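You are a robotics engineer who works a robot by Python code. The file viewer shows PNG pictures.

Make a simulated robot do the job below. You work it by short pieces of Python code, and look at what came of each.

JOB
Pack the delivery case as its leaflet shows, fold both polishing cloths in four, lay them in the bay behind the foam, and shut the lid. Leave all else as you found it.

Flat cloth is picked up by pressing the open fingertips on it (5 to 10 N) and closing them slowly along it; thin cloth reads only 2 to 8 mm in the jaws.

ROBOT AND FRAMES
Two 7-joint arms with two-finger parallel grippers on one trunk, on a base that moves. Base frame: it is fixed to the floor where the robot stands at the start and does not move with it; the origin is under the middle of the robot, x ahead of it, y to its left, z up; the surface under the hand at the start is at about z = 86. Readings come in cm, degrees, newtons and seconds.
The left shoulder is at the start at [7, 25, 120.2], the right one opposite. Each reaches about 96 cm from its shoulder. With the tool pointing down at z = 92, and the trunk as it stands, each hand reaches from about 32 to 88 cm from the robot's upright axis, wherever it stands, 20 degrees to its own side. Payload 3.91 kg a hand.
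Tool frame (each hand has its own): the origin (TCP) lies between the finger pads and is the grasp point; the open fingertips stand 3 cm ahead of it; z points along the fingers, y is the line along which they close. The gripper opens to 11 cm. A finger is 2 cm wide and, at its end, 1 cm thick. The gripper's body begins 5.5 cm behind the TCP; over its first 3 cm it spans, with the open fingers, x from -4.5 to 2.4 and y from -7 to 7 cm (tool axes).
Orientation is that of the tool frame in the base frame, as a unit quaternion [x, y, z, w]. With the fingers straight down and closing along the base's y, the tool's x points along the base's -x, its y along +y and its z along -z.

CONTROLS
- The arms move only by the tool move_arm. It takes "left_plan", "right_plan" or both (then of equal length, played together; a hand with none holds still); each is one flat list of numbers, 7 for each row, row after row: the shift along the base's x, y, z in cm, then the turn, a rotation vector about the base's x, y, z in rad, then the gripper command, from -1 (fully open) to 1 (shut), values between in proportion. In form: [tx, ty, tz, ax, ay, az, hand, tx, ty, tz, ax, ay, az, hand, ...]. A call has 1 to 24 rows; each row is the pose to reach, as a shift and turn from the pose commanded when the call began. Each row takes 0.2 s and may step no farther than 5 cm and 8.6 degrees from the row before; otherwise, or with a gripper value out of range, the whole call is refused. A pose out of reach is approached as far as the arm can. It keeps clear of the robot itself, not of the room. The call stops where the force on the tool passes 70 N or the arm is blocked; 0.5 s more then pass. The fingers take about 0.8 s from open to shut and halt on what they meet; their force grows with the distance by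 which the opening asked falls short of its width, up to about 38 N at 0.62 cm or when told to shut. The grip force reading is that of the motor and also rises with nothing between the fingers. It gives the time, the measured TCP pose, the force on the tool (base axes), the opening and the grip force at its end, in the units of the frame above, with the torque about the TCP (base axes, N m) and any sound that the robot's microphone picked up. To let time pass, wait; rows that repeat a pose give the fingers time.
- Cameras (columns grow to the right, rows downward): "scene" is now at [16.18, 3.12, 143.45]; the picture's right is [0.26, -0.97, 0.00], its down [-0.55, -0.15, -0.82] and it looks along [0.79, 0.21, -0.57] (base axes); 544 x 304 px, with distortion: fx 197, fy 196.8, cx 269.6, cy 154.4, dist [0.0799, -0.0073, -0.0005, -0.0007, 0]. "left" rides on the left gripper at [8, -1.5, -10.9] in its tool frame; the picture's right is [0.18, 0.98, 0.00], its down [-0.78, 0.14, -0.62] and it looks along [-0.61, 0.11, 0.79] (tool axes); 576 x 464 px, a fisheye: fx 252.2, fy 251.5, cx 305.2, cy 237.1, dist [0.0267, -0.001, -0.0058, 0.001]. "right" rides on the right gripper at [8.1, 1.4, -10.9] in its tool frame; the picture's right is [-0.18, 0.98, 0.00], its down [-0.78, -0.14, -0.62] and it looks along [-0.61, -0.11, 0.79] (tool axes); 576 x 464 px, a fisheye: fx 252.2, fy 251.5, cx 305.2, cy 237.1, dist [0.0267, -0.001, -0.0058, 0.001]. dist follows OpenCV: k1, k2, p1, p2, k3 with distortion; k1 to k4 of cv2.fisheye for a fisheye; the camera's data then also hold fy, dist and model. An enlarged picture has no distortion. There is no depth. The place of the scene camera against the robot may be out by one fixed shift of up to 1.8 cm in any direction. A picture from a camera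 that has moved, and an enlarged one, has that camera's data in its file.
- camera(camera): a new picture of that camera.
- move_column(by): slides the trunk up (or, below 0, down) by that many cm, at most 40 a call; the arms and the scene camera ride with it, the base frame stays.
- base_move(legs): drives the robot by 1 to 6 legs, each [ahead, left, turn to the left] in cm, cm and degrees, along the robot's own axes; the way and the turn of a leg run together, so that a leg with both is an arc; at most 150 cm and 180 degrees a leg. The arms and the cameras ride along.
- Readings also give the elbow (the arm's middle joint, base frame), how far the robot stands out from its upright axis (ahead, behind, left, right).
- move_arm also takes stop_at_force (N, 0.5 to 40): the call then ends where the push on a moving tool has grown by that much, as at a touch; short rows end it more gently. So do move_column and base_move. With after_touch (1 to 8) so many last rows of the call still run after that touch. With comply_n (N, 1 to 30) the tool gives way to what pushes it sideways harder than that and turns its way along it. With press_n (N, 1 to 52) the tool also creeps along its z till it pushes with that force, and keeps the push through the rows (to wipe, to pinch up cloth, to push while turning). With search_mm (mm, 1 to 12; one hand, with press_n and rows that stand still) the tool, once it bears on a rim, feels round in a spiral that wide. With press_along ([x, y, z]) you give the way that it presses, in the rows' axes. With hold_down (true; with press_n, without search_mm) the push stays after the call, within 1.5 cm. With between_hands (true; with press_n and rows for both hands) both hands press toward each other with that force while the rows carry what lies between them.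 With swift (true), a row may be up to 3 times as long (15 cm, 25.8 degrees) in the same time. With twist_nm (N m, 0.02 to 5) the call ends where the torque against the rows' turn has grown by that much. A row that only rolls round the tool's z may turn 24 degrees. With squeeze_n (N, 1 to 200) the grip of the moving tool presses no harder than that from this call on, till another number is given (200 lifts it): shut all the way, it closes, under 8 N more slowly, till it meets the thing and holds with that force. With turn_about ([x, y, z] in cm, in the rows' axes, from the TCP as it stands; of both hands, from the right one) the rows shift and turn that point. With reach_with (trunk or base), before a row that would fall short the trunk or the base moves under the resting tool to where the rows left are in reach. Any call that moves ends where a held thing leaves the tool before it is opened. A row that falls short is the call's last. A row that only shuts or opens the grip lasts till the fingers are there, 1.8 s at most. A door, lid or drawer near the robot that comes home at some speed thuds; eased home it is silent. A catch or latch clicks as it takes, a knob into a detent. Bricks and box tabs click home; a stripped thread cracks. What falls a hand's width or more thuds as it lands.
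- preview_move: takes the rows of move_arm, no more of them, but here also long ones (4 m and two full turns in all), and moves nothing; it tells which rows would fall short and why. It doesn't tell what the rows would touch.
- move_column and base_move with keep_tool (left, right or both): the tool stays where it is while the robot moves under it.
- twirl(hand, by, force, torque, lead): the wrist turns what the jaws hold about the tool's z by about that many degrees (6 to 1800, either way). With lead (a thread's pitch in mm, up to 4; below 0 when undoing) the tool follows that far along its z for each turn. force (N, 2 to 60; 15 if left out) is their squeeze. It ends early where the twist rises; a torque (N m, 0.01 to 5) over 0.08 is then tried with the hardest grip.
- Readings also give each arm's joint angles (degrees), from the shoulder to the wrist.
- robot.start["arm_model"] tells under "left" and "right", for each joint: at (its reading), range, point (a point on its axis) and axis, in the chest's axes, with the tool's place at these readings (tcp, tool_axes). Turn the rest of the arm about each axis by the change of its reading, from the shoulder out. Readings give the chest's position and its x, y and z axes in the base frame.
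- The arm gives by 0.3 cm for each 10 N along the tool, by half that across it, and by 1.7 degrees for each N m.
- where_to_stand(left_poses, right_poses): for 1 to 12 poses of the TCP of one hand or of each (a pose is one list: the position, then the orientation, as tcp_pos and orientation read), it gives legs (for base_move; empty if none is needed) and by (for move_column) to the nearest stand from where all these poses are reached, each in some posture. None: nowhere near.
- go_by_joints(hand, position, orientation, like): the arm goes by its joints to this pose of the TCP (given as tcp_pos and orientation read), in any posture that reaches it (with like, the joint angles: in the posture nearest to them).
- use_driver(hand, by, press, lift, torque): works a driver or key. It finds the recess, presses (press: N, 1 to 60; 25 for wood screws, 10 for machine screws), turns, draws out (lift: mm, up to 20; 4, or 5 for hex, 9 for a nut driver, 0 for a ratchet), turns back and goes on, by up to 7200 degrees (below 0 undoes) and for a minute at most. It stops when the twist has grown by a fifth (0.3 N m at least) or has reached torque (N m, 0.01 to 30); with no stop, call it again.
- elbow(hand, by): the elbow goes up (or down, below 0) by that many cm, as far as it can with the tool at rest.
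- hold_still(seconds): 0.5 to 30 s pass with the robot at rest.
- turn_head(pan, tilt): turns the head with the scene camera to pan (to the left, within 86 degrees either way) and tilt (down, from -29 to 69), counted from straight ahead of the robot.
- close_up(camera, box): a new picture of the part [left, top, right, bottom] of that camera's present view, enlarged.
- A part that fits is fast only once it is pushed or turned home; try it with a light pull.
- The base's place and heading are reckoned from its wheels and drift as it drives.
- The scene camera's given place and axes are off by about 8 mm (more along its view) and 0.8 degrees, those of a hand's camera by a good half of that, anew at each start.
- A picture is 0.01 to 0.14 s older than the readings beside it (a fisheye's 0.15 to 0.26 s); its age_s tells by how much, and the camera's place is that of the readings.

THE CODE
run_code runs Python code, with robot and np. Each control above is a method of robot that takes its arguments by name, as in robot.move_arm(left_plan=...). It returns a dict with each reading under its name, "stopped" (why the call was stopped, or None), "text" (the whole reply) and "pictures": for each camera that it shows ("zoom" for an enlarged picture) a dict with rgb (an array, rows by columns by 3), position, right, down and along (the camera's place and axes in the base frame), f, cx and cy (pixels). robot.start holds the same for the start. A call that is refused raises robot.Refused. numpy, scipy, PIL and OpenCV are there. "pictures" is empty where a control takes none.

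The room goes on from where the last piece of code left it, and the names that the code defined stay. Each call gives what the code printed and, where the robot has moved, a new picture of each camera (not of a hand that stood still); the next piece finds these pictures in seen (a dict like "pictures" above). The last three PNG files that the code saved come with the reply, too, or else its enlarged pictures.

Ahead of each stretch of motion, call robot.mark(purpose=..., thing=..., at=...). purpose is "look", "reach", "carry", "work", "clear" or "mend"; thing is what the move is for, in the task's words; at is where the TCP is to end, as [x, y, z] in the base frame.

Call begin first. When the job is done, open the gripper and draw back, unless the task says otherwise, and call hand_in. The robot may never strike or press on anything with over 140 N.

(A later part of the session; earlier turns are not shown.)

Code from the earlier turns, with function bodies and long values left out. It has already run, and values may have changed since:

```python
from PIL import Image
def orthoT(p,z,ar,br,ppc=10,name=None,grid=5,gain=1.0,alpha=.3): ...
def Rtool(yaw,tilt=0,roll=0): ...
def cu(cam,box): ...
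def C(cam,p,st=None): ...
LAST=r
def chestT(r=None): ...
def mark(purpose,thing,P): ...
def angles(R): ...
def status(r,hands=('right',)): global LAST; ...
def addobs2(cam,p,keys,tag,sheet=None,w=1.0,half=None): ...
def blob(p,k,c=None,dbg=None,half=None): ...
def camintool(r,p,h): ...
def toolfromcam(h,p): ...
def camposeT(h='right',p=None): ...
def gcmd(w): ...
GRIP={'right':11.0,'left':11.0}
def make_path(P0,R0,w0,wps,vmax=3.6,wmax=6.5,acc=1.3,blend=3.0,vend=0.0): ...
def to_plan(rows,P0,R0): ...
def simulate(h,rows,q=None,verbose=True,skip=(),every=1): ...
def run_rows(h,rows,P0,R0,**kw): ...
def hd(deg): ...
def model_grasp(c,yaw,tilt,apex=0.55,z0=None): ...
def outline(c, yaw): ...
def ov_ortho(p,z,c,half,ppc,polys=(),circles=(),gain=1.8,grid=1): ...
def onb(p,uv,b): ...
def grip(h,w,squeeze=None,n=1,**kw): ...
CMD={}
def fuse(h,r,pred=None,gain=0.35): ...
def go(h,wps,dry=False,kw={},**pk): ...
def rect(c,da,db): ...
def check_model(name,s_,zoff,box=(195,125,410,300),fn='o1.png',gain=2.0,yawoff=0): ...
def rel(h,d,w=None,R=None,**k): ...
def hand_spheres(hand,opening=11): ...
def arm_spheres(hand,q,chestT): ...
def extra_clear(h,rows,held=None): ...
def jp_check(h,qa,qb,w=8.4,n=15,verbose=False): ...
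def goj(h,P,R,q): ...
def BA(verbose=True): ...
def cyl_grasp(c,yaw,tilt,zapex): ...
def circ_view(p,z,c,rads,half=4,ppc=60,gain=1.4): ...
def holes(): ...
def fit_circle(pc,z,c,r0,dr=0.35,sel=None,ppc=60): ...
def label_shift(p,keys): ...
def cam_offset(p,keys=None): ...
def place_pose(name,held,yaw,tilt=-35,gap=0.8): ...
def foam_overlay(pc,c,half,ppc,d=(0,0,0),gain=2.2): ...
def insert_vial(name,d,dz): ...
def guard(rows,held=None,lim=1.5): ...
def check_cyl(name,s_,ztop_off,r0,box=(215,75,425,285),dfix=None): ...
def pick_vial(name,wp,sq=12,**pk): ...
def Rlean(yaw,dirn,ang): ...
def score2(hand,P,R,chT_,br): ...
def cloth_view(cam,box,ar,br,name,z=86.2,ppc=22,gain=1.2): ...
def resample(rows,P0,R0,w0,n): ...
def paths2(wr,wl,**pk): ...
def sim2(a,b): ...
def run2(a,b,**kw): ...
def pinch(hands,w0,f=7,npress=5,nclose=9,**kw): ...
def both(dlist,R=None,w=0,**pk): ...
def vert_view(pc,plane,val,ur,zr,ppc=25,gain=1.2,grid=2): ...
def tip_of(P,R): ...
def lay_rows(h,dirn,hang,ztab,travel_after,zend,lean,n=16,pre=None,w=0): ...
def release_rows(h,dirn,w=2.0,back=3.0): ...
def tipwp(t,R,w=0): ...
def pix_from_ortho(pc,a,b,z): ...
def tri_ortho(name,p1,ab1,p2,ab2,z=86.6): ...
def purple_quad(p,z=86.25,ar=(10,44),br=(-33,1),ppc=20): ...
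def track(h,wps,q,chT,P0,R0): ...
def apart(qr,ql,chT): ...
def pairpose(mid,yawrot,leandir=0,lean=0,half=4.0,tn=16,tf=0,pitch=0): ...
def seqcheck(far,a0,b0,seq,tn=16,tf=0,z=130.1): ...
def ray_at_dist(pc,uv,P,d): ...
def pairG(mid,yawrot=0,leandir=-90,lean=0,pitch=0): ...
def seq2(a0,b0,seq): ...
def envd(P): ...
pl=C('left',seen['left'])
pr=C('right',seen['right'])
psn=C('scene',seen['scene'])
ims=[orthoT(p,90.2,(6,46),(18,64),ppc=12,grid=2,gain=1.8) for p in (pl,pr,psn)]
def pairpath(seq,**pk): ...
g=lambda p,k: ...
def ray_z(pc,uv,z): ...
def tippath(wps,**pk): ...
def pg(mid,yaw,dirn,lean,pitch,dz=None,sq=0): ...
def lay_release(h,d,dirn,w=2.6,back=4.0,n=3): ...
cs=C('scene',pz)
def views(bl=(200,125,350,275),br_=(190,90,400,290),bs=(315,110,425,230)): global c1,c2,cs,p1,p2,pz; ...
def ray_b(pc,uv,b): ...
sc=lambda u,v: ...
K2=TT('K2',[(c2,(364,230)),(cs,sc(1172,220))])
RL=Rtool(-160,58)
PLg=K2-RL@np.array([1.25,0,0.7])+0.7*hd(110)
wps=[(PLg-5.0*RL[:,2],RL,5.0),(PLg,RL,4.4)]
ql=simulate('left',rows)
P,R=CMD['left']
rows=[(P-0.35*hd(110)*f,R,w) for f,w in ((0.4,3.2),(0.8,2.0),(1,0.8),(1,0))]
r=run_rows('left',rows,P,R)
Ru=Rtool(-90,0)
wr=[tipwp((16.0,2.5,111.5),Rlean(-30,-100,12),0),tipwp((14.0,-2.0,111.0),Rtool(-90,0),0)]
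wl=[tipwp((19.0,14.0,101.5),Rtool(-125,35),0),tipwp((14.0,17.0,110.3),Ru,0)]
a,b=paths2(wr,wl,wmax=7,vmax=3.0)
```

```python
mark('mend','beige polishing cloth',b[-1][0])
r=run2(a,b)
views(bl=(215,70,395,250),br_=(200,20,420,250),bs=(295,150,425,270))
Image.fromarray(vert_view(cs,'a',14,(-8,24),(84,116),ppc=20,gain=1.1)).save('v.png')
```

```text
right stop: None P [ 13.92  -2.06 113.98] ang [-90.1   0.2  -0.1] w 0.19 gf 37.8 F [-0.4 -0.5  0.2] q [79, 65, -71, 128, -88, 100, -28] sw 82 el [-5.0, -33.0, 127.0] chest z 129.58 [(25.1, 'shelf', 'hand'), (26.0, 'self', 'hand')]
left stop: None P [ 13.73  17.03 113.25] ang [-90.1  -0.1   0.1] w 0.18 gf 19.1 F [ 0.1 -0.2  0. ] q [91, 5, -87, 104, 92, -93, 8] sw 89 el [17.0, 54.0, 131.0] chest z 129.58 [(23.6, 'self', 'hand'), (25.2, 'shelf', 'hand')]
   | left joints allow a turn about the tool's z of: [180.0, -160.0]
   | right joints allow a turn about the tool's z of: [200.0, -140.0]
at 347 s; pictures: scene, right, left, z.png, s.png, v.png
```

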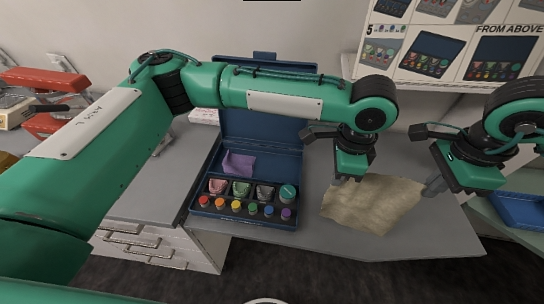

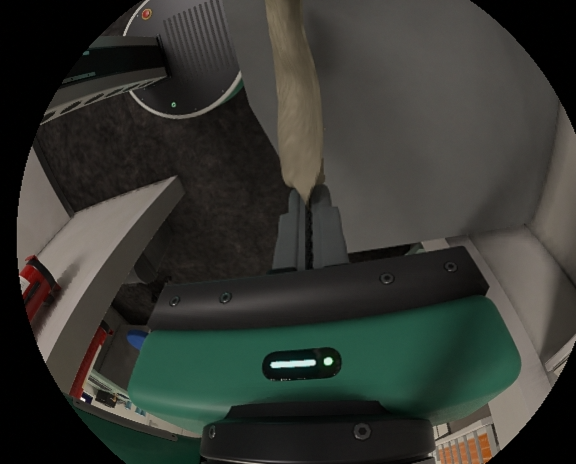

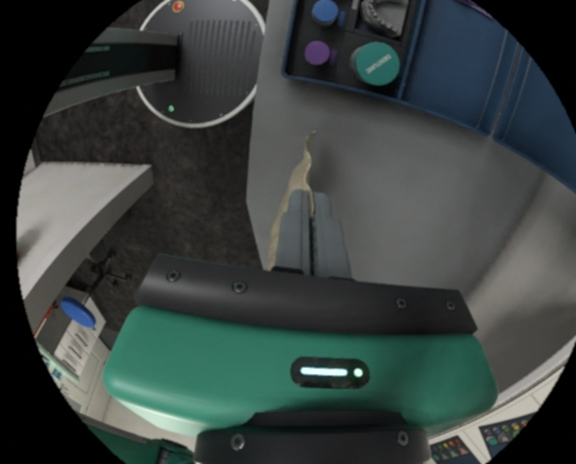

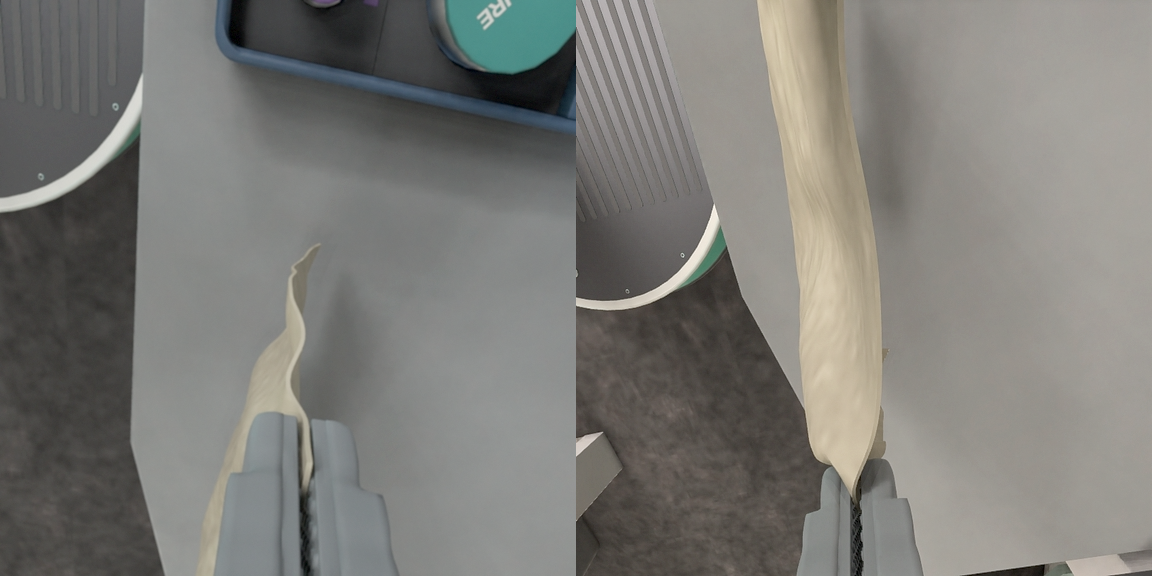

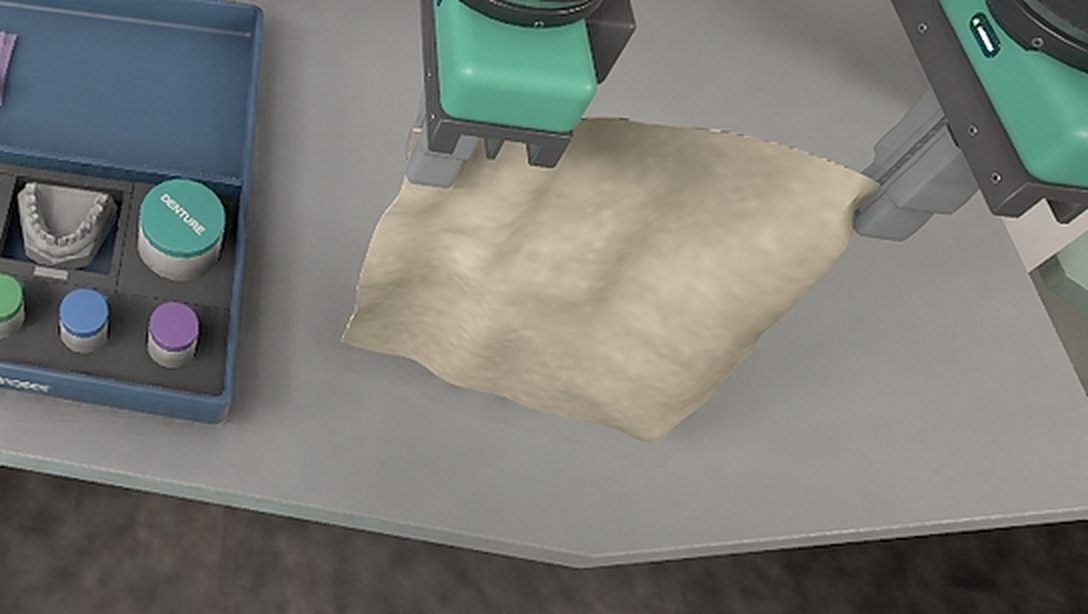

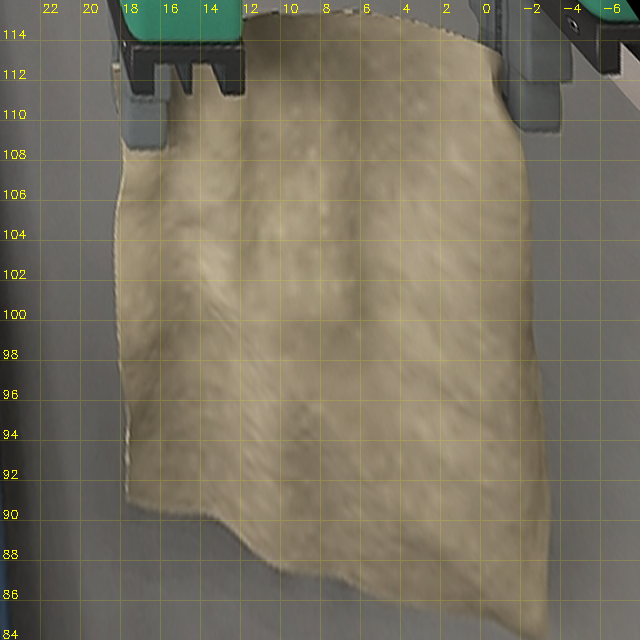

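```python
def lay_flat(h,b_,dz):
    L=lambda ang:Rlean(-90,180,ang)
    keys=[(28,111.3,12),(40.0,110.8,25),(38.3,107.9,25),(32.5,104.4,25),(17.3,87.9,25),(15.3,87.2,25)]
    return [tipwp((a_,b_,z_+(dz if i<4 else dz*0.2 if i==4 else 0)),L(an),0) for i,(a_,z_,an) in enumerate(keys)]
a,b=paths2(lay_flat('right',-2.5,0.6),lay_flat('left',17.5,0),vmax=2.5,acc=0.7,blend=2.0)
sim2(a,b)
print([np.round(tip_of(x[0],x[1])[[0,2]],1).tolist() for x in b]); print([round(float(np.linalg.norm(x[0]-y[0])),1) for x,y in zip(a,b)])
```

```text
sim 28 rows; end q [50, 67, -87, 129, -150, 66, -15] limit margin 14 [(4.0, 'shelf', 'hand', 11), (6.8, 'table', 'hand', 27), (18.8, 'case', 'hand', 26), (19.5, 'side', 'fore', 10)]
sim 28 rows; end q [75, 2, -111, 104, 45, -82, 23] limit margin 22 [(4.0, 'shelf', 'hand', 11), (5.7, 'case', 'hand', 25), (6.8, 'table', 'hand', 27), (10.4, 'lid', 'hand', 11)]
  hands apart (4.2, 0) elbows [-10. -34. 118.] [ 15.  52. 118.]
   every row is in reach
[[14.5, 110.3], [15.7, 110.4], [17.6, 110.6], [20.2, 110.7], [22.8, 110.9], [25.4, 111.1], [28.0, 111.2], [30.6, 111.2], [33.3, 111.1], [35.9, 111.0], [38.5, 110.8], [39.4, 109.8], [38.0, 107.9], [36.0, 106.5], [33.9, 105.2], [32.0, 103.7], [30.2, 102.0], [28.6, 100.1], [26.9, 98.3], [25.2, 96.5], [23.5, 94.6], [21.8, 92.8], [20.2, 91.0], [18.6, 89.3], [17.4, 88.1], [16.3, 87.6], [15.6, 87.3], [15.3, 87.2]]
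[19.1, 19.1, 19.3, 19.5, 19.6, 19.8, 20.0, 20.0, 20.0, 20.0, 20.0, 20.0, 20.0, 20.0, 20.0, 20.0, 20.0, 20.0, 20.0, 20.0, 20.0, 20.0, 20.0, 20.0, 20.0, 20.0, 20.0, 20.0]
at 348 s; pictures: scene
```

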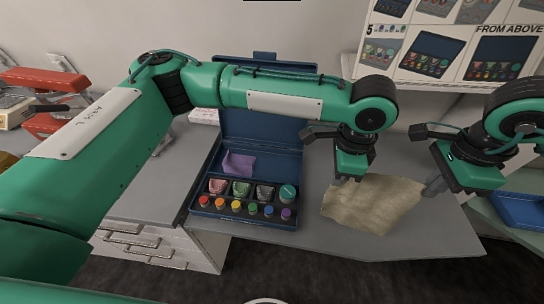

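```python
a,b=paths2(lay_flat('right',-2.5,0.6),lay_flat('left',17.5,0),vmax=3.0,acc=0.85,blend=2.0); print(len(a)); assert len(a)<=24
mark('mend','beige polishing cloth',a[-1][0])
r=run2(a,b)
pl=C('left',r['pictures']['left']); pr=C('right',r['pictures']['right']); psn=C('scene',r['pictures']['scene'])
ims=[orthoT(p,86.3,(8,44),(-10,24),ppc=16,grid=2,gain=1.3) for p in (pl,pr,psn)]
Image.fromarray(np.hstack(ims)).save('o.png')
```

```text
24
right stop: None P [13.95 -2.53 90.05] ang [-89.5   0.3  25. ] w 0.19 gf 37.5 F [ 0.7 -0.4 -0.9] q [51, 68, -88, 129, -149, 66, -15] sw 95 el [-10.0, -34.0, 119.0] chest z 129.24 [(6.8, 'table', 'hand'), (18.8, 'case', 'hand')]
left stop: None P [14.02 17.61 89.84] ang [-90.2  -0.1  25.1] w 0.18 gf 19.5 F [-0.6 -1.2 -0.3] q [75, 2, -112, 105, 45, -82, 24] sw 93 el [15.0, 52.0, 118.0] chest z 129.24 [(5.8, 'case', 'hand'), (6.7, 'table', 'hand')]
   | left joints allow a turn about the tool's z of: [180.0, -210.0]
   | right joints allow a turn about the tool's z of: [240.0, -180.0]
Traceback (most recent call last):
  File "code184", line 4, in <module>
    pl=C('left',r['pictures']['left']); pr=C('right',r['pictures']['right']); psn=C('scene',r['pictures']['scene'])
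                ~~~~~~~~~~~~~^^^^^^^^
KeyError: 'left'
at 353 s; pictures: scene, right, left
```

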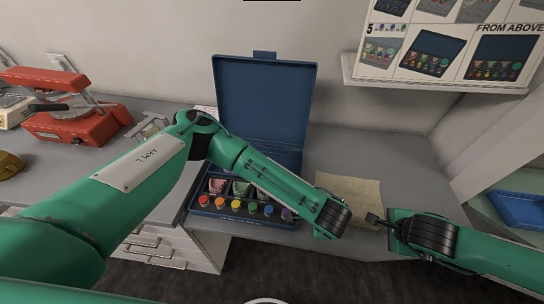

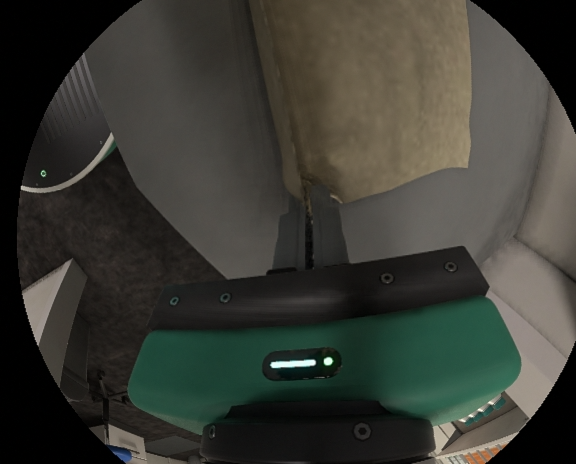

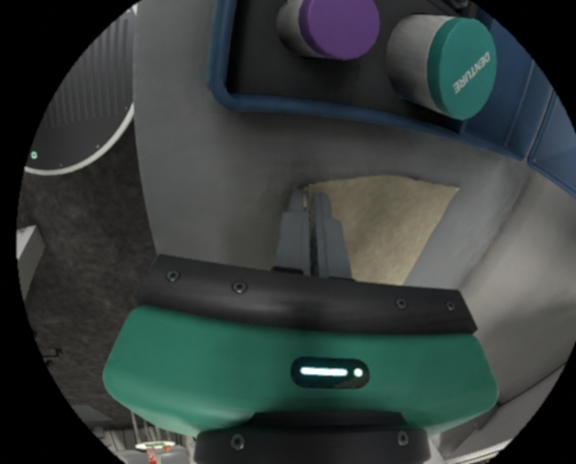

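```python
def o3(ar,br,z=86.3,ppc=16,gain=1.3):
    ps_={c:C(c,robot.camera(camera=c)['pictures'][c]) for c in ('left','right','scene')}
    Image.fromarray(np.hstack([orthoT(p,z,ar,br,ppc=ppc,grid=2,gain=gain) for p in ps_.values()])).save('o.png'); return ps_
pp=o3((8,44),(-10,24))
p1=cu('right',[250,110,410,250]); Image.fromarray(g(p1,1.2)).save('z.png')
```

```text
at 353 s; pictures: o.png, z.png
```

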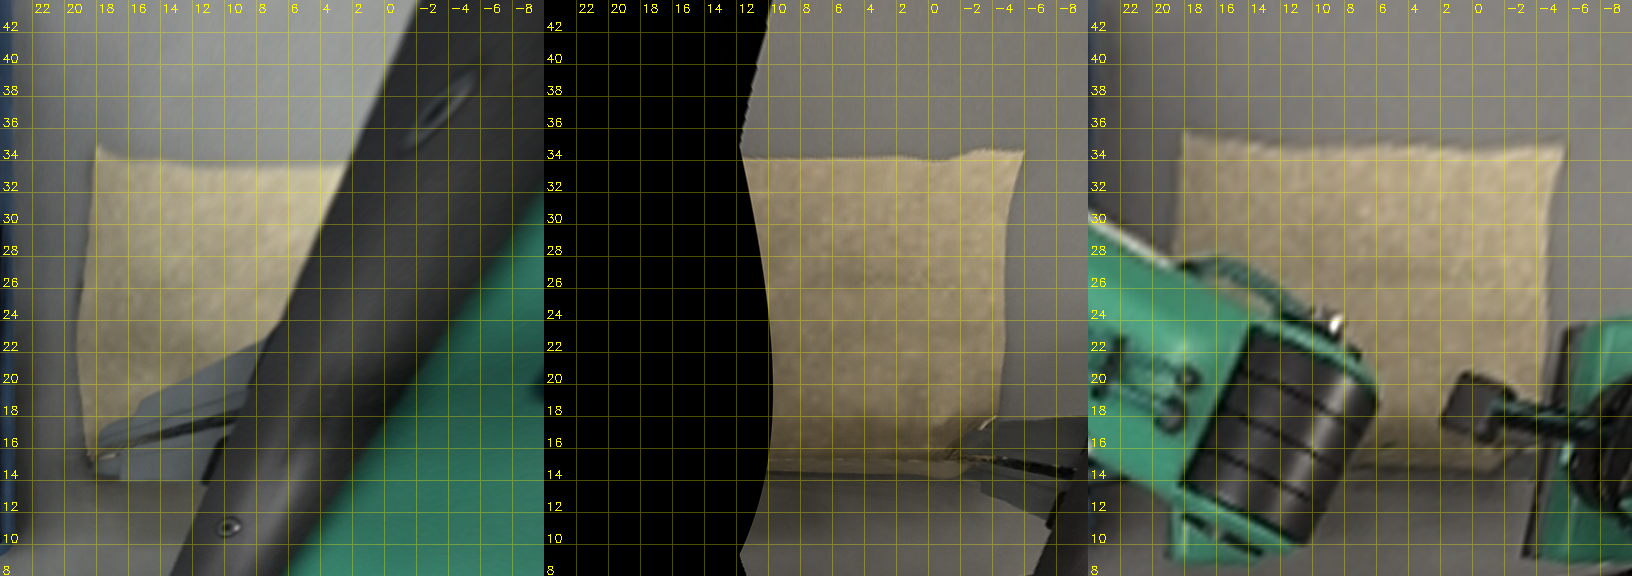

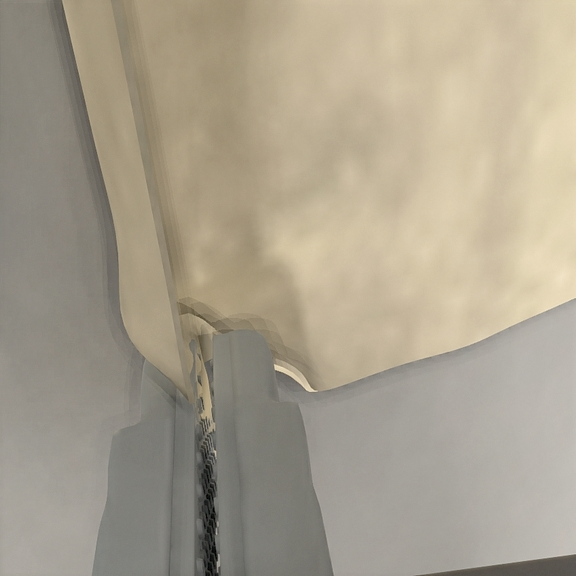

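```python
def rel_then(h,dirn,d,wps,w=2.4,back=3.5,**pk):
    rows=lay_release(h,d,dirn,w=w,back=back,n=2)
    return rows,make_path(rows[-1][0],rows[-1][1],w,wps,**pk)
Ru=Rtool(-90,0)
ra,ra2=rel_then('right',180,(-1.2,-0.2,-0.15),[(np.array([15.0,-2.7,96.0]),Rlean(-90,180,15),4.0),(np.array([22.0,-2.6,94.5]),Ru,5.0)])
rb,rb2=rel_then('left',180,(-1.2,0.2,-0.15),[(np.array([15.0,17.3,96.0]),Rlean(-90,180,15),4.0),(np.array([22.0,16.7,94.5]),Ru,5.0)])
n=max(len(ra2),len(rb2)); assert len(ra2)==len(rb2)
a=ra+ra2; b=rb+rb2
qr=simulate('right',a); ql=simulate('left',b); extra_clear('left',b); print(len(a))
assert len(a)<=24
mark('clear','beige polishing cloth',a[-1][0])
r=run2(a,b)
pp=o3((8,44),(-10,24))
```

```text
sim 15 rows; end q [64, 57, -82, 109, -108, 82, -38] limit margin 8 [(6.7, 'table', 'hand', 0), (18.0, 'shelf', 'hand', 14), (18.8, 'case', 'hand', 0), (18.9, 'self', 'hand', 7)]
sim 15 rows; end q [76, 4, -97, 85, 77, -81, -7] limit margin 25 [(5.8, 'case', 'hand', 0), (6.6, 'table', 'hand', 1), (15.2, 'self', 'hand', 7), (17.6, 'lid', 'hand', 14)]
  fingers/things [(0.2, 'f:table', 1), (5.2, 'f:case', 1), (7.8, 'Vjar', 4), (8.0, 'V0', 2), (10.9, 'V1', 0)]
15
right stop: None P [21.86 -2.64 94.39] ang [-90.   -0.    0.2] w 4.99 gf 0.1 F [ 0.  -0.9  0.6] q [65, 58, -83, 110, -108, 81, -38] sw 88 el [-2.0, -30.0, 120.0] chest z 129.42 [(13.9, 'table', 'hand'), (18.4, 'shelf', 'hand')]
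left stop: None P [22.1  16.6  94.43] ang [-90.1   0.2  -0.1] w 5.01 gf 0.1 F [ 0.1  0.3 -0.4] q [77, 4, -98, 86, 77, -80, -6] sw 88 el [16.0, 53.0, 120.0] chest z 129.42 [(11.5, 'case', 'hand'), (14.0, 'table', 'hand')]
   | left joints allow a turn about the tool's z of: [160.0, -200.0]
   | right joints allow a turn about the tool's z of: [210.0, -130.0]
at 357 s; pictures: scene, right, left, o.png
```

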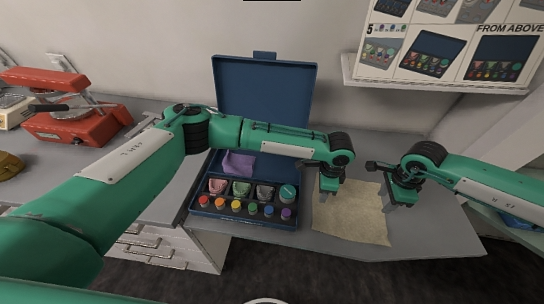

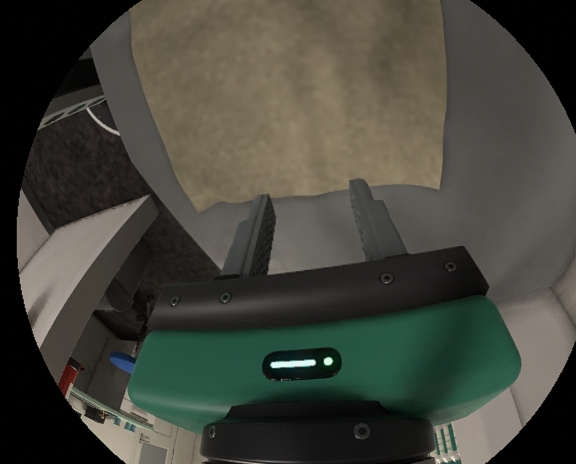

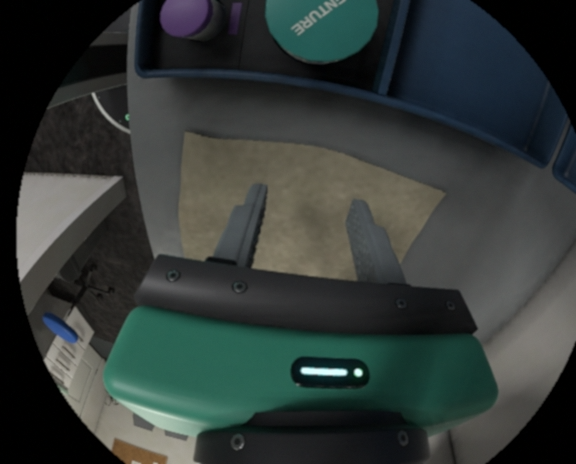

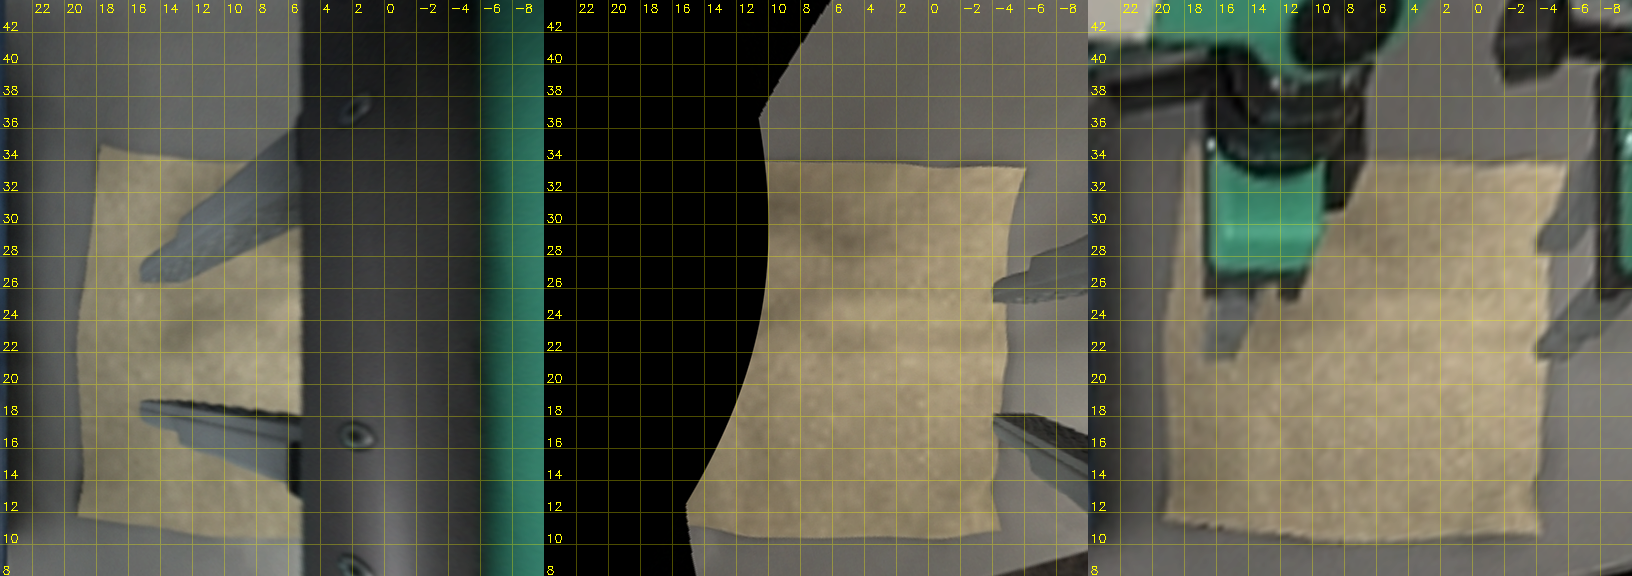

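```python
Rp=Rtool(-92.8,0); PR=np.array([22.15,-2.45,89.7]); PL=np.array([23.15,16.75,89.7])
a,b=paths2([(PR+[0,0,1.8],Rp,5.0),(PR,Rp,5.0)],[(PL+[0,0,1.8],Rp,5.0),(PL,Rp,5.0)])
mark('reach','beige polishing cloth',PR)
r=run2(a,b)
def pinch2(hands,w0,**kw):
    r=pinch(hands,w0,**kw)
    if r['stopped']:
        r=robot.move_arm(**{h+'_plan':[0,0,0,0,0,0,1.0] for h in hands}); status(r,hands)
        for h in hands: fuse(h,r)
    return r
mark('work','beige polishing cloth',PR-[0,0,0.5])
r=pinch2(('right','left'),5.0)
p1=cu('right',[230,110,390,270]); p2=cu('left',[230,110,390,270])
Image.fromarray(np.hstack([g(p1,1.1),g(p2,1.1)])).save('z.png')
```

```text
right stop: None P [22.2  -2.39 89.6 ] ang [-92.5  -0.3  -0.2] w 4.99 gf 0.0 F [ 0.4 -0.4 -0.4] q [61, 55, -84, 106, -111, 77, -36] sw 89 el [-2.0, -29.0, 118.0] chest z 129.42 [(9.1, 'table', 'hand'), (19.4, 'case', 'hand')]
left stop: None P [23.03 16.82 89.73] ang [-92.8  -0.2  -0. ] w 5.01 gf 0.0 F [ 0.5 -0.8 -0.1] q [73, 2, -100, 80, 75, -77, -12] sw 87 el [15.0, 52.0, 118.0] chest z 129.42 [(7.5, 'case', 'hand'), (9.3, 'table', 'hand')]
   | left joints allow a turn about the tool's z of: [160.0, -210.0]
   | right joints allow a turn about the tool's z of: [210.0, -140.0]
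right stop: None P [22.18 -2.33 89.04] ang [-92.5   0.1  -0.1] w 0.23 gf 38.0 F [-1.6  0.5  7.4] q [60, 55, -84, 105, -112, 77, -36] sw 89 el [-2.0, -29.0, 118.0] chest z 129.43 [(8.7, 'table', 'hand'), (18.9, 'case', 'hand')]
left stop: None P [22.91 16.75 89.11] ang [-92.9  -0.1   0.2] w 0.24 gf 38.1 F [-0.4 -0.8  5. ] q [72, 2, -100, 80, 74, -77, -12] sw 87 el [15.0, 52.0, 117.0] chest z 129.43 [(7.1, 'case', 'hand'), (8.7, 'table', 'hand')]
   | left joints allow a turn about the tool's z of: [160.0, -210.0]
   | right joints allow a turn about the tool's z of: [210.0, -140.0]
at 362 s; pictures: scene, right, left, z.png
```

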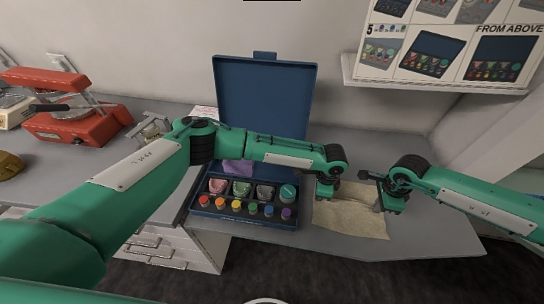

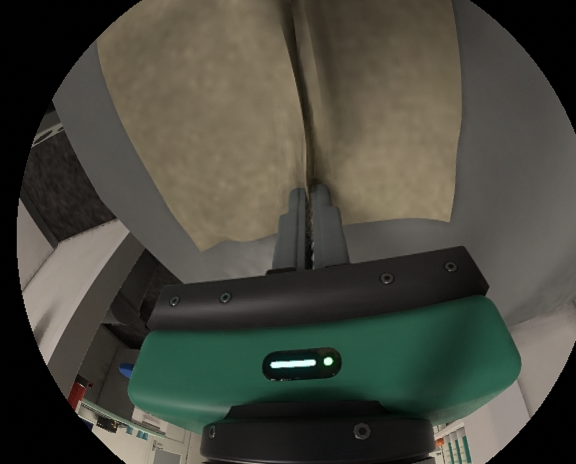

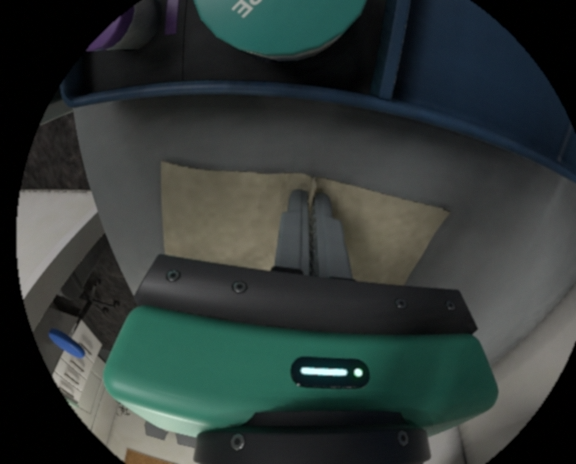

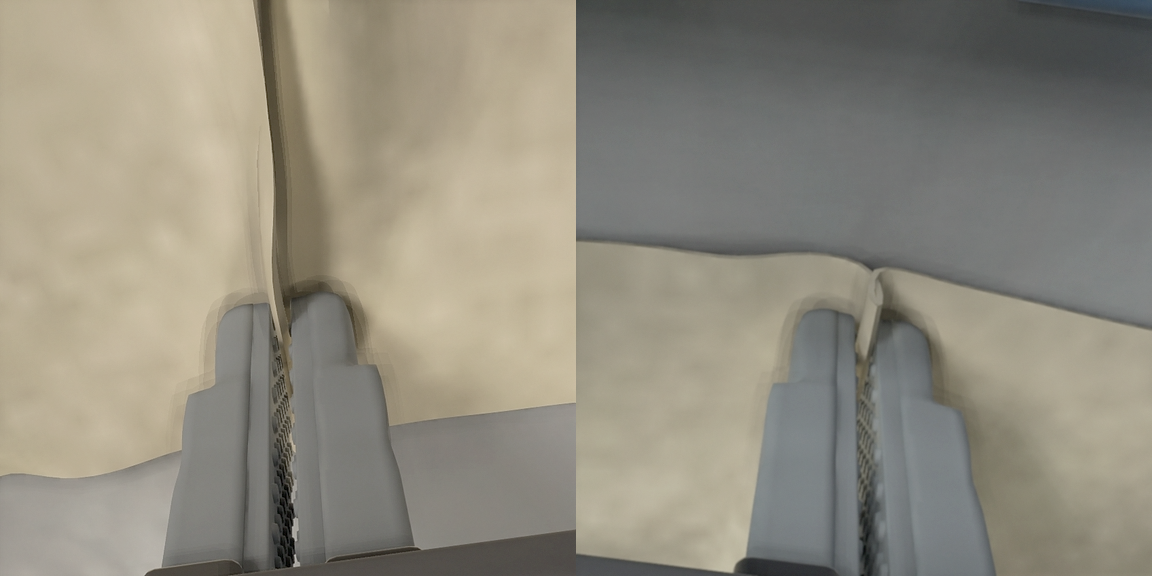

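```python
Ru=Rtool(-90,0); (Pr,Rr),(Pl,Rl)=CMD['right'],CMD['left']; L=np.linalg.norm(Pr-Pl); print(L)
a,b=paths2([(Pr+[1.5,0.4,10.0],Rr,0),(np.array([32.2,-0.4,101.8]),Ru,0)],[(Pl+[1.5,0.4,10.0],Rl,0),(np.array([32.2,-0.4+L+0.1,101.8]),Ru,0)],vmax=2.2,acc=0.8,blend=4)
qr=simulate('right',a); ql=simulate('left',b)
mark('work','beige polishing cloth',a[-1][0])
r=run2(a,b)
pz=cu('scene',[295,120,405,210]); pzc=C('scene',pz)
Image.fromarray(vert_view(pzc,'a',32.2,(-8,26),(84,104),ppc=28,gain=1.1)).save('v.png')
pzl=cu('left',[250,100,380,230]); Image.fromarray(g(pzl,1.1)).save('z.png')
```

```text
19.09741323232642
sim 12 rows; end q [73, 46, -79, 92, -102, 90, -45] limit margin 25 [(7.3, 'shelf', 'hand', 11), (9.1, 'table', 'hand', 0), (18.7, 'lid', 'hand', 11), (18.9, 'case', 'hand', 0)]
sim 12 rows; end q [82, 3, -92, 70, 84, -85, -22] limit margin 26 [(7.2, 'case', 'hand', 0), (7.9, 'shelf', 'hand', 11), (9.1, 'table', 'hand', 0), (9.4, 'lid', 'hand', 11)]
right stop: None P [ 32.19  -0.56 101.59] ang [-90.5   0.2  -0.1] w 0.2 gf 38.0 F [ 0.7  0.2 -0.2] q [72, 47, -78, 94, -102, 90, -44] sw 82 el [4.0, -25.0, 122.0] chest z 129.54 [(7.7, 'shelf', 'hand'), (19.1, 'lid', 'hand')]
left stop: None P [ 32.21  18.83 101.39] ang [-89.9  -0.1   0.2] w 0.24 gf 38.1 F [ 1.1  0.6 -1.3] q [82, 3, -91, 72, 82, -86, -21] sw 87 el [16.0, 53.0, 124.0] chest z 129.54 [(8.2, 'shelf', 'hand'), (9.7, 'lid', 'hand')]
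   | left joints allow a turn about the tool's z of: [150.0, -210.0]
   | right joints allow a turn about the tool's z of: [220.0, -120.0]
at 366 s; pictures: scene, right, left, v.png, z.png
```

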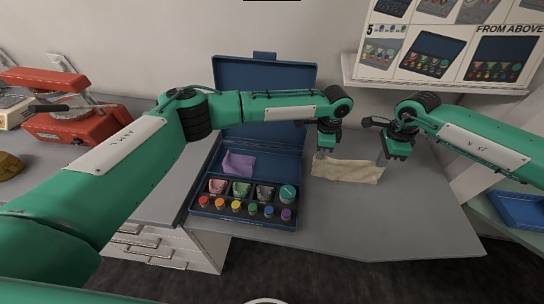

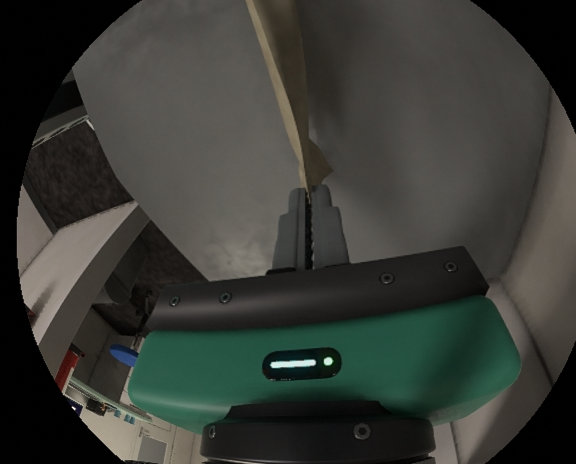

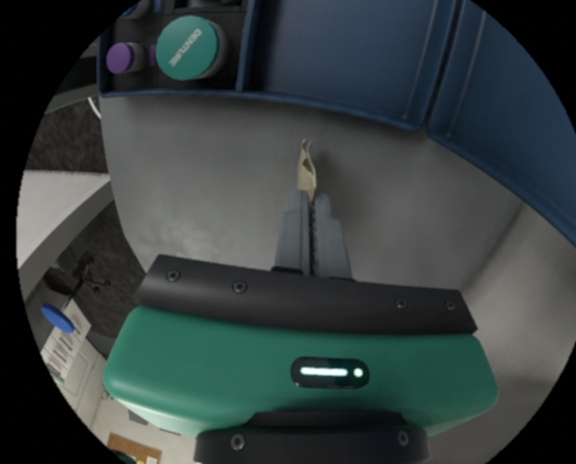

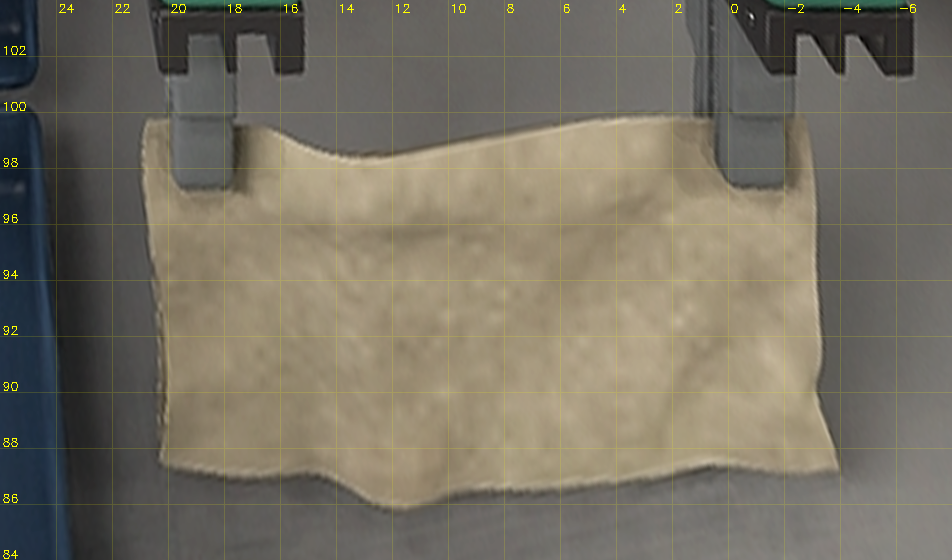

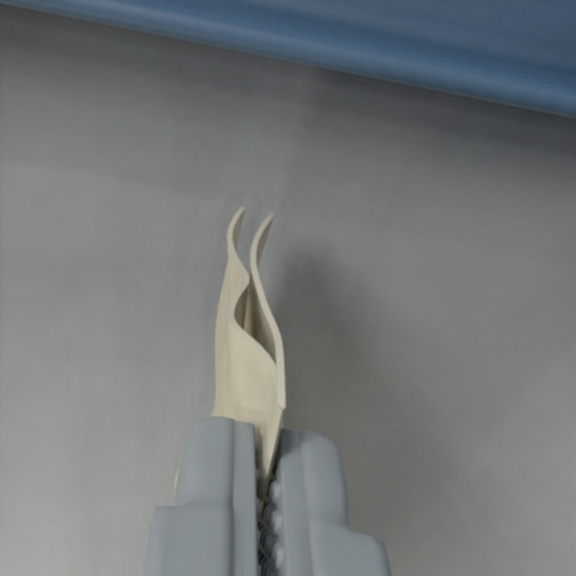

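```python
a=lay_rows('right',180,10.9,86,11.6,87.2,28,pre=2.2); b=lay_rows('left',180,10.9,86,11.6,87.2,28,pre=2.2)
qr=simulate('right',a); ql=simulate('left',b); extra_clear('left',b,held=0.3)
assert qr[4]>-160
mark('work','beige polishing cloth',a[-1][0])
r=run2(a,b)
assert not r['stopped']
a=release_rows('right',180,w=2.2,back=3.5); b=release_rows('left',180,w=2.2,back=3.5)
mark('clear','beige polishing cloth',a[-1][0])
r=run2(a,b)
pp=o3((12,36),(-8,24),z=86.5,ppc=17,gain=1.2)
```

```text
sim 16 rows; end q [50, 63, -86, 126, -152, 67, -14] limit margin 12 [(6.3, 'table', 'hand', 15), (8.1, 'shelf', 'hand', 0), (16.8, 'case', 'hand', 15), (19.0, 'lid', 'hand', 0)]
sim 16 rows; end q [73, 5, -109, 103, 40, -83, 19] limit margin 27 [(4.0, 'case', 'hand', 15), (6.3, 'table', 'hand', 15), (8.6, 'shelf', 'hand', 0), (9.8, 'lid', 'hand', 0)]
  fingers/things [(0.8, 'f:table', 15), (4.1, 'f:case', 13), (5.7, 'Vjar', 10), (6.9, 'V0', 13), (8.8, 'V1', 13)]
right stop: None P [17.13 -0.51 89.71] ang [-90.5  -0.4  27.9] w 0.2 gf 37.7 F [ 0.9  0.4 -0.1] q [51, 63, -87, 126, -152, 66, -13] sw 91 el [-8.0, -32.0, 117.0] chest z 129.32 [(6.4, 'table', 'hand'), (17.0, 'case', 'hand')]
left stop: None P [16.97 18.82 89.66] ang [-89.9   0.2  27.8] w 0.24 gf 38.1 F [-0.2  0.6  0.2] q [74, 4, -110, 104, 42, -82, 21] sw 92 el [15.0, 54.0, 118.0] chest z 129.32 [(4.0, 'case', 'hand'), (6.4, 'table', 'hand')]
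   | left joints allow a turn about the tool's z of: [190.0, -210.0]
   | right joints allow a turn about the tool's z of: [230.0, -190.0]
right stop: None P [15.27 -0.53 92.73] ang [-90.6  -0.5  27.9] w 2.19 gf 0.1 F [-0.8 -0.2 -0.9] q [52, 66, -86, 132, -150, 69, -13] sw 91 el [-9.0, -34.0, 118.0] chest z 129.32 [(9.4, 'table', 'hand'), (18.8, 'case', 'hand')]
left stop: None P [15.37 18.69 92.61] ang [-89.9   0.1  27.5] w 2.22 gf 0.0 F [-0.1  0.7 -0.3] q [76, 4, -108, 108, 44, -86, 22] sw 91 el [15.0, 53.0, 119.0] chest z 129.32 [(6.4, 'case', 'hand'), (9.3, 'table', 'hand')]
   | left joints allow a turn about the tool's z of: [200.0, -210.0]
   | right joints allow a turn about the tool's z of: [240.0, -190.0]
at 372 s; pictures: scene, right, left, o.png
```

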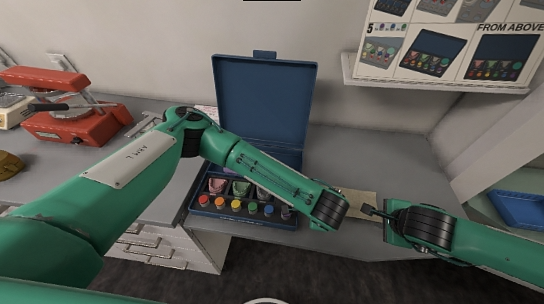

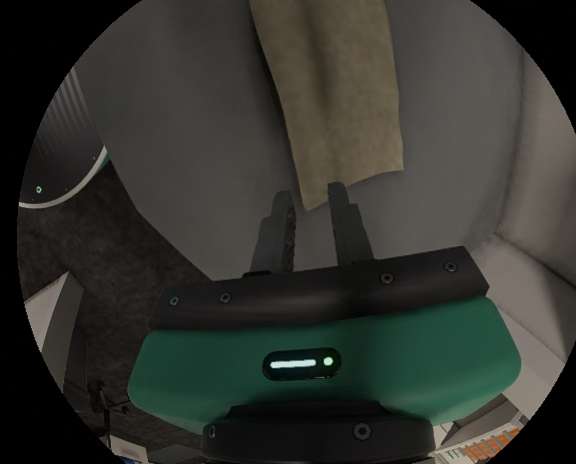

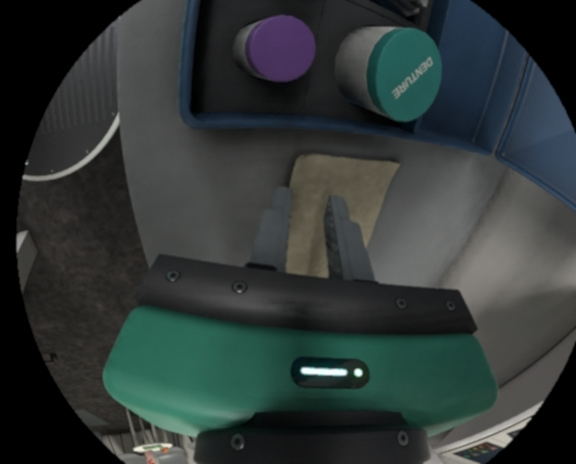

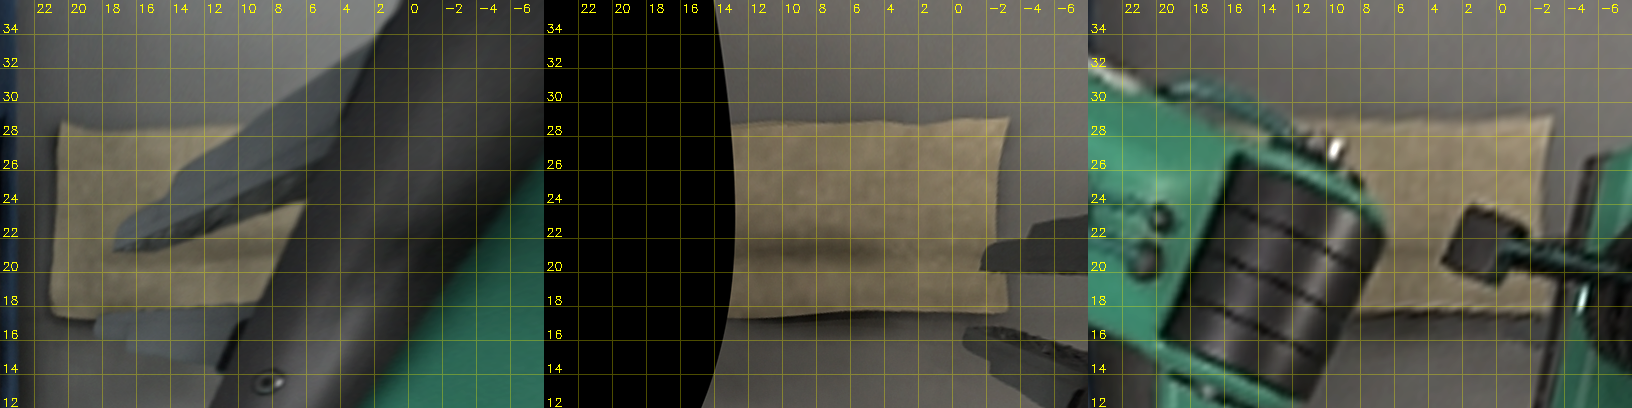

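```python
p1=cu('left',[275,125,425,255]); p2=cu('right',[280,60,440,220])
Image.fromarray(np.hstack([g(p1,1.1),g(p2,1.1)])).save('z.png')
Rf=Rtool(180,0); Rn=Rtool(0,19.5)
tf_=np.array([27.05,7.6,86.9]); tn_=np.array([19.3,7.75,87.1]); W=5.6
Pf=tf_-3*Rf[:,2]; Pn=tn_-3*Rn[:,2]
wr=[(np.array([15.0,2.8,94.5]),Rlean(-40,180,22),W),(Pn+[-0.8,0,2.6],Rn,W),(Pn,Rn,W)]
wl=[(np.array([25.0,15.0,95.5]),Rlean(-145,180,4),W),(Pf+[0.6,0,2.8],Rf,W),(Pf,Rf,W)]
a,b=paths2(wr,wl); sim2(a,b); extra_clear('left',b)
```

```text
sim 19 rows; end q [69, 49, -102, 121, -138, 71, -96] limit margin 12 [(8.6, 'table', 'hand', 18), (11.7, 'case', 'hand', 18), (20.2, 'self', 'hand', 7), (25.4, 'lid', 'hand', 18)]
sim 19 rows; end q [76, -14, -104, 55, 84, -74, -108] limit margin 9 [(6.3, 'case', 'hand', 0), (9.4, 'table', 'hand', 0), (12.8, 'lid', 'hand', 12), (13.2, 'shelf', 'hand', 14)]
  hands apart (2.2, 18) elbows [  3. -27. 119.] [ 14.  41. 120.]
   every row is in reach
  fingers/things [(0.9, 'f:table', 18), (4.4, 'f:case', 0), (6.2, 'Vjar', 0), (7.2, 'V0', 0), (11.8, 'V1', 0)]
at 372 s; pictures: scene, z.png
```

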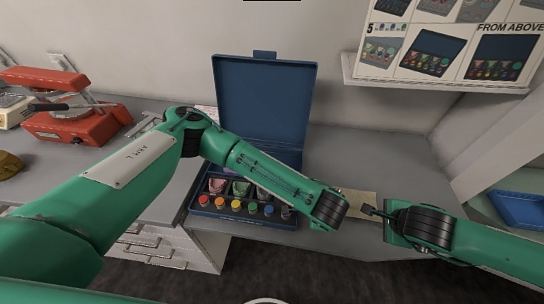

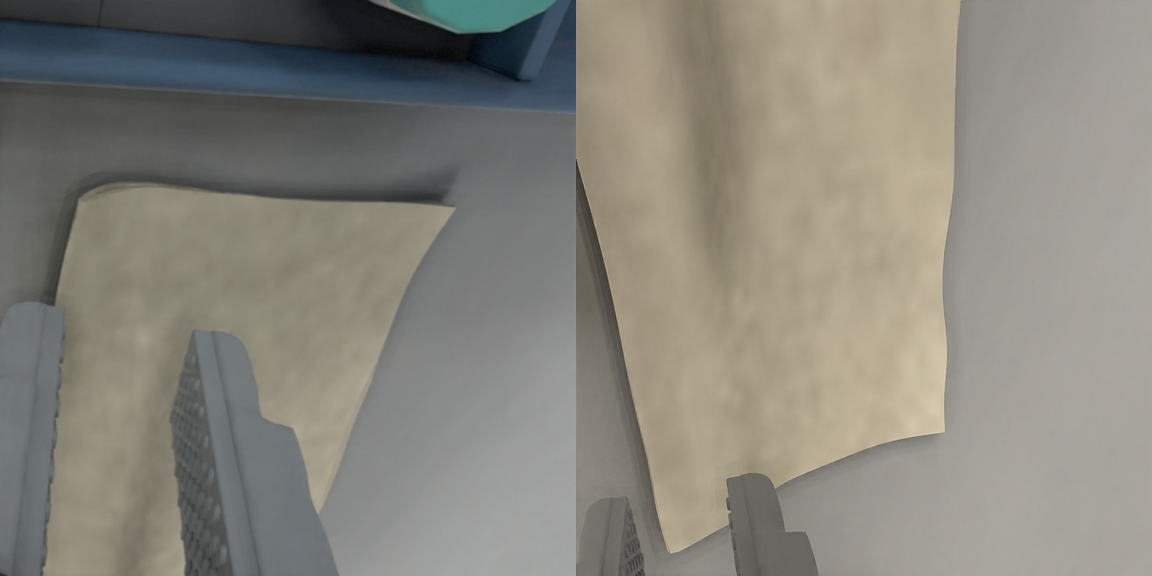

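```python
mark('reach','beige polishing cloth',Pn)
r=run2(a,b)
pp=o3((12,36),(-8,24),z=86.5,ppc=17,gain=1.2)
p2=cu('left',[200,110,420,260]); Image.fromarray(g(p2,1.2)).save('z.png')
```

```text
right stop: None P [18.25  7.68 89.84] ang [ 0.1 19.5  0.3] w 5.61 gf 0.0 F [0.2 0.8 0.1] q [68, 49, -102, 121, -138, 71, -96] sw 93 el [3.0, -26.0, 119.0] chest z 129.49 [(8.6, 'table', 'hand'), (12.0, 'case', 'hand')]
left stop: None P [27.04  7.52 89.78] ang [ 1.799e+02  1.000e-01 -2.000e-01] w 5.63 gf 0.0 F [ 0.1 -0.4 -0.5] q [76, -14, -105, 56, 85, -73, -108] sw 94 el [14.0, 40.0, 120.0] chest z 129.49 [(9.4, 'table', 'hand'), (12.5, 'case', 'hand')]
   | left joints allow a turn about the tool's z of: [60.0, -280.0]
   | right joints allow a turn about the tool's z of: [140.0, -100.0]
at 376 s; pictures: scene, right, left, o.png, z.png
```

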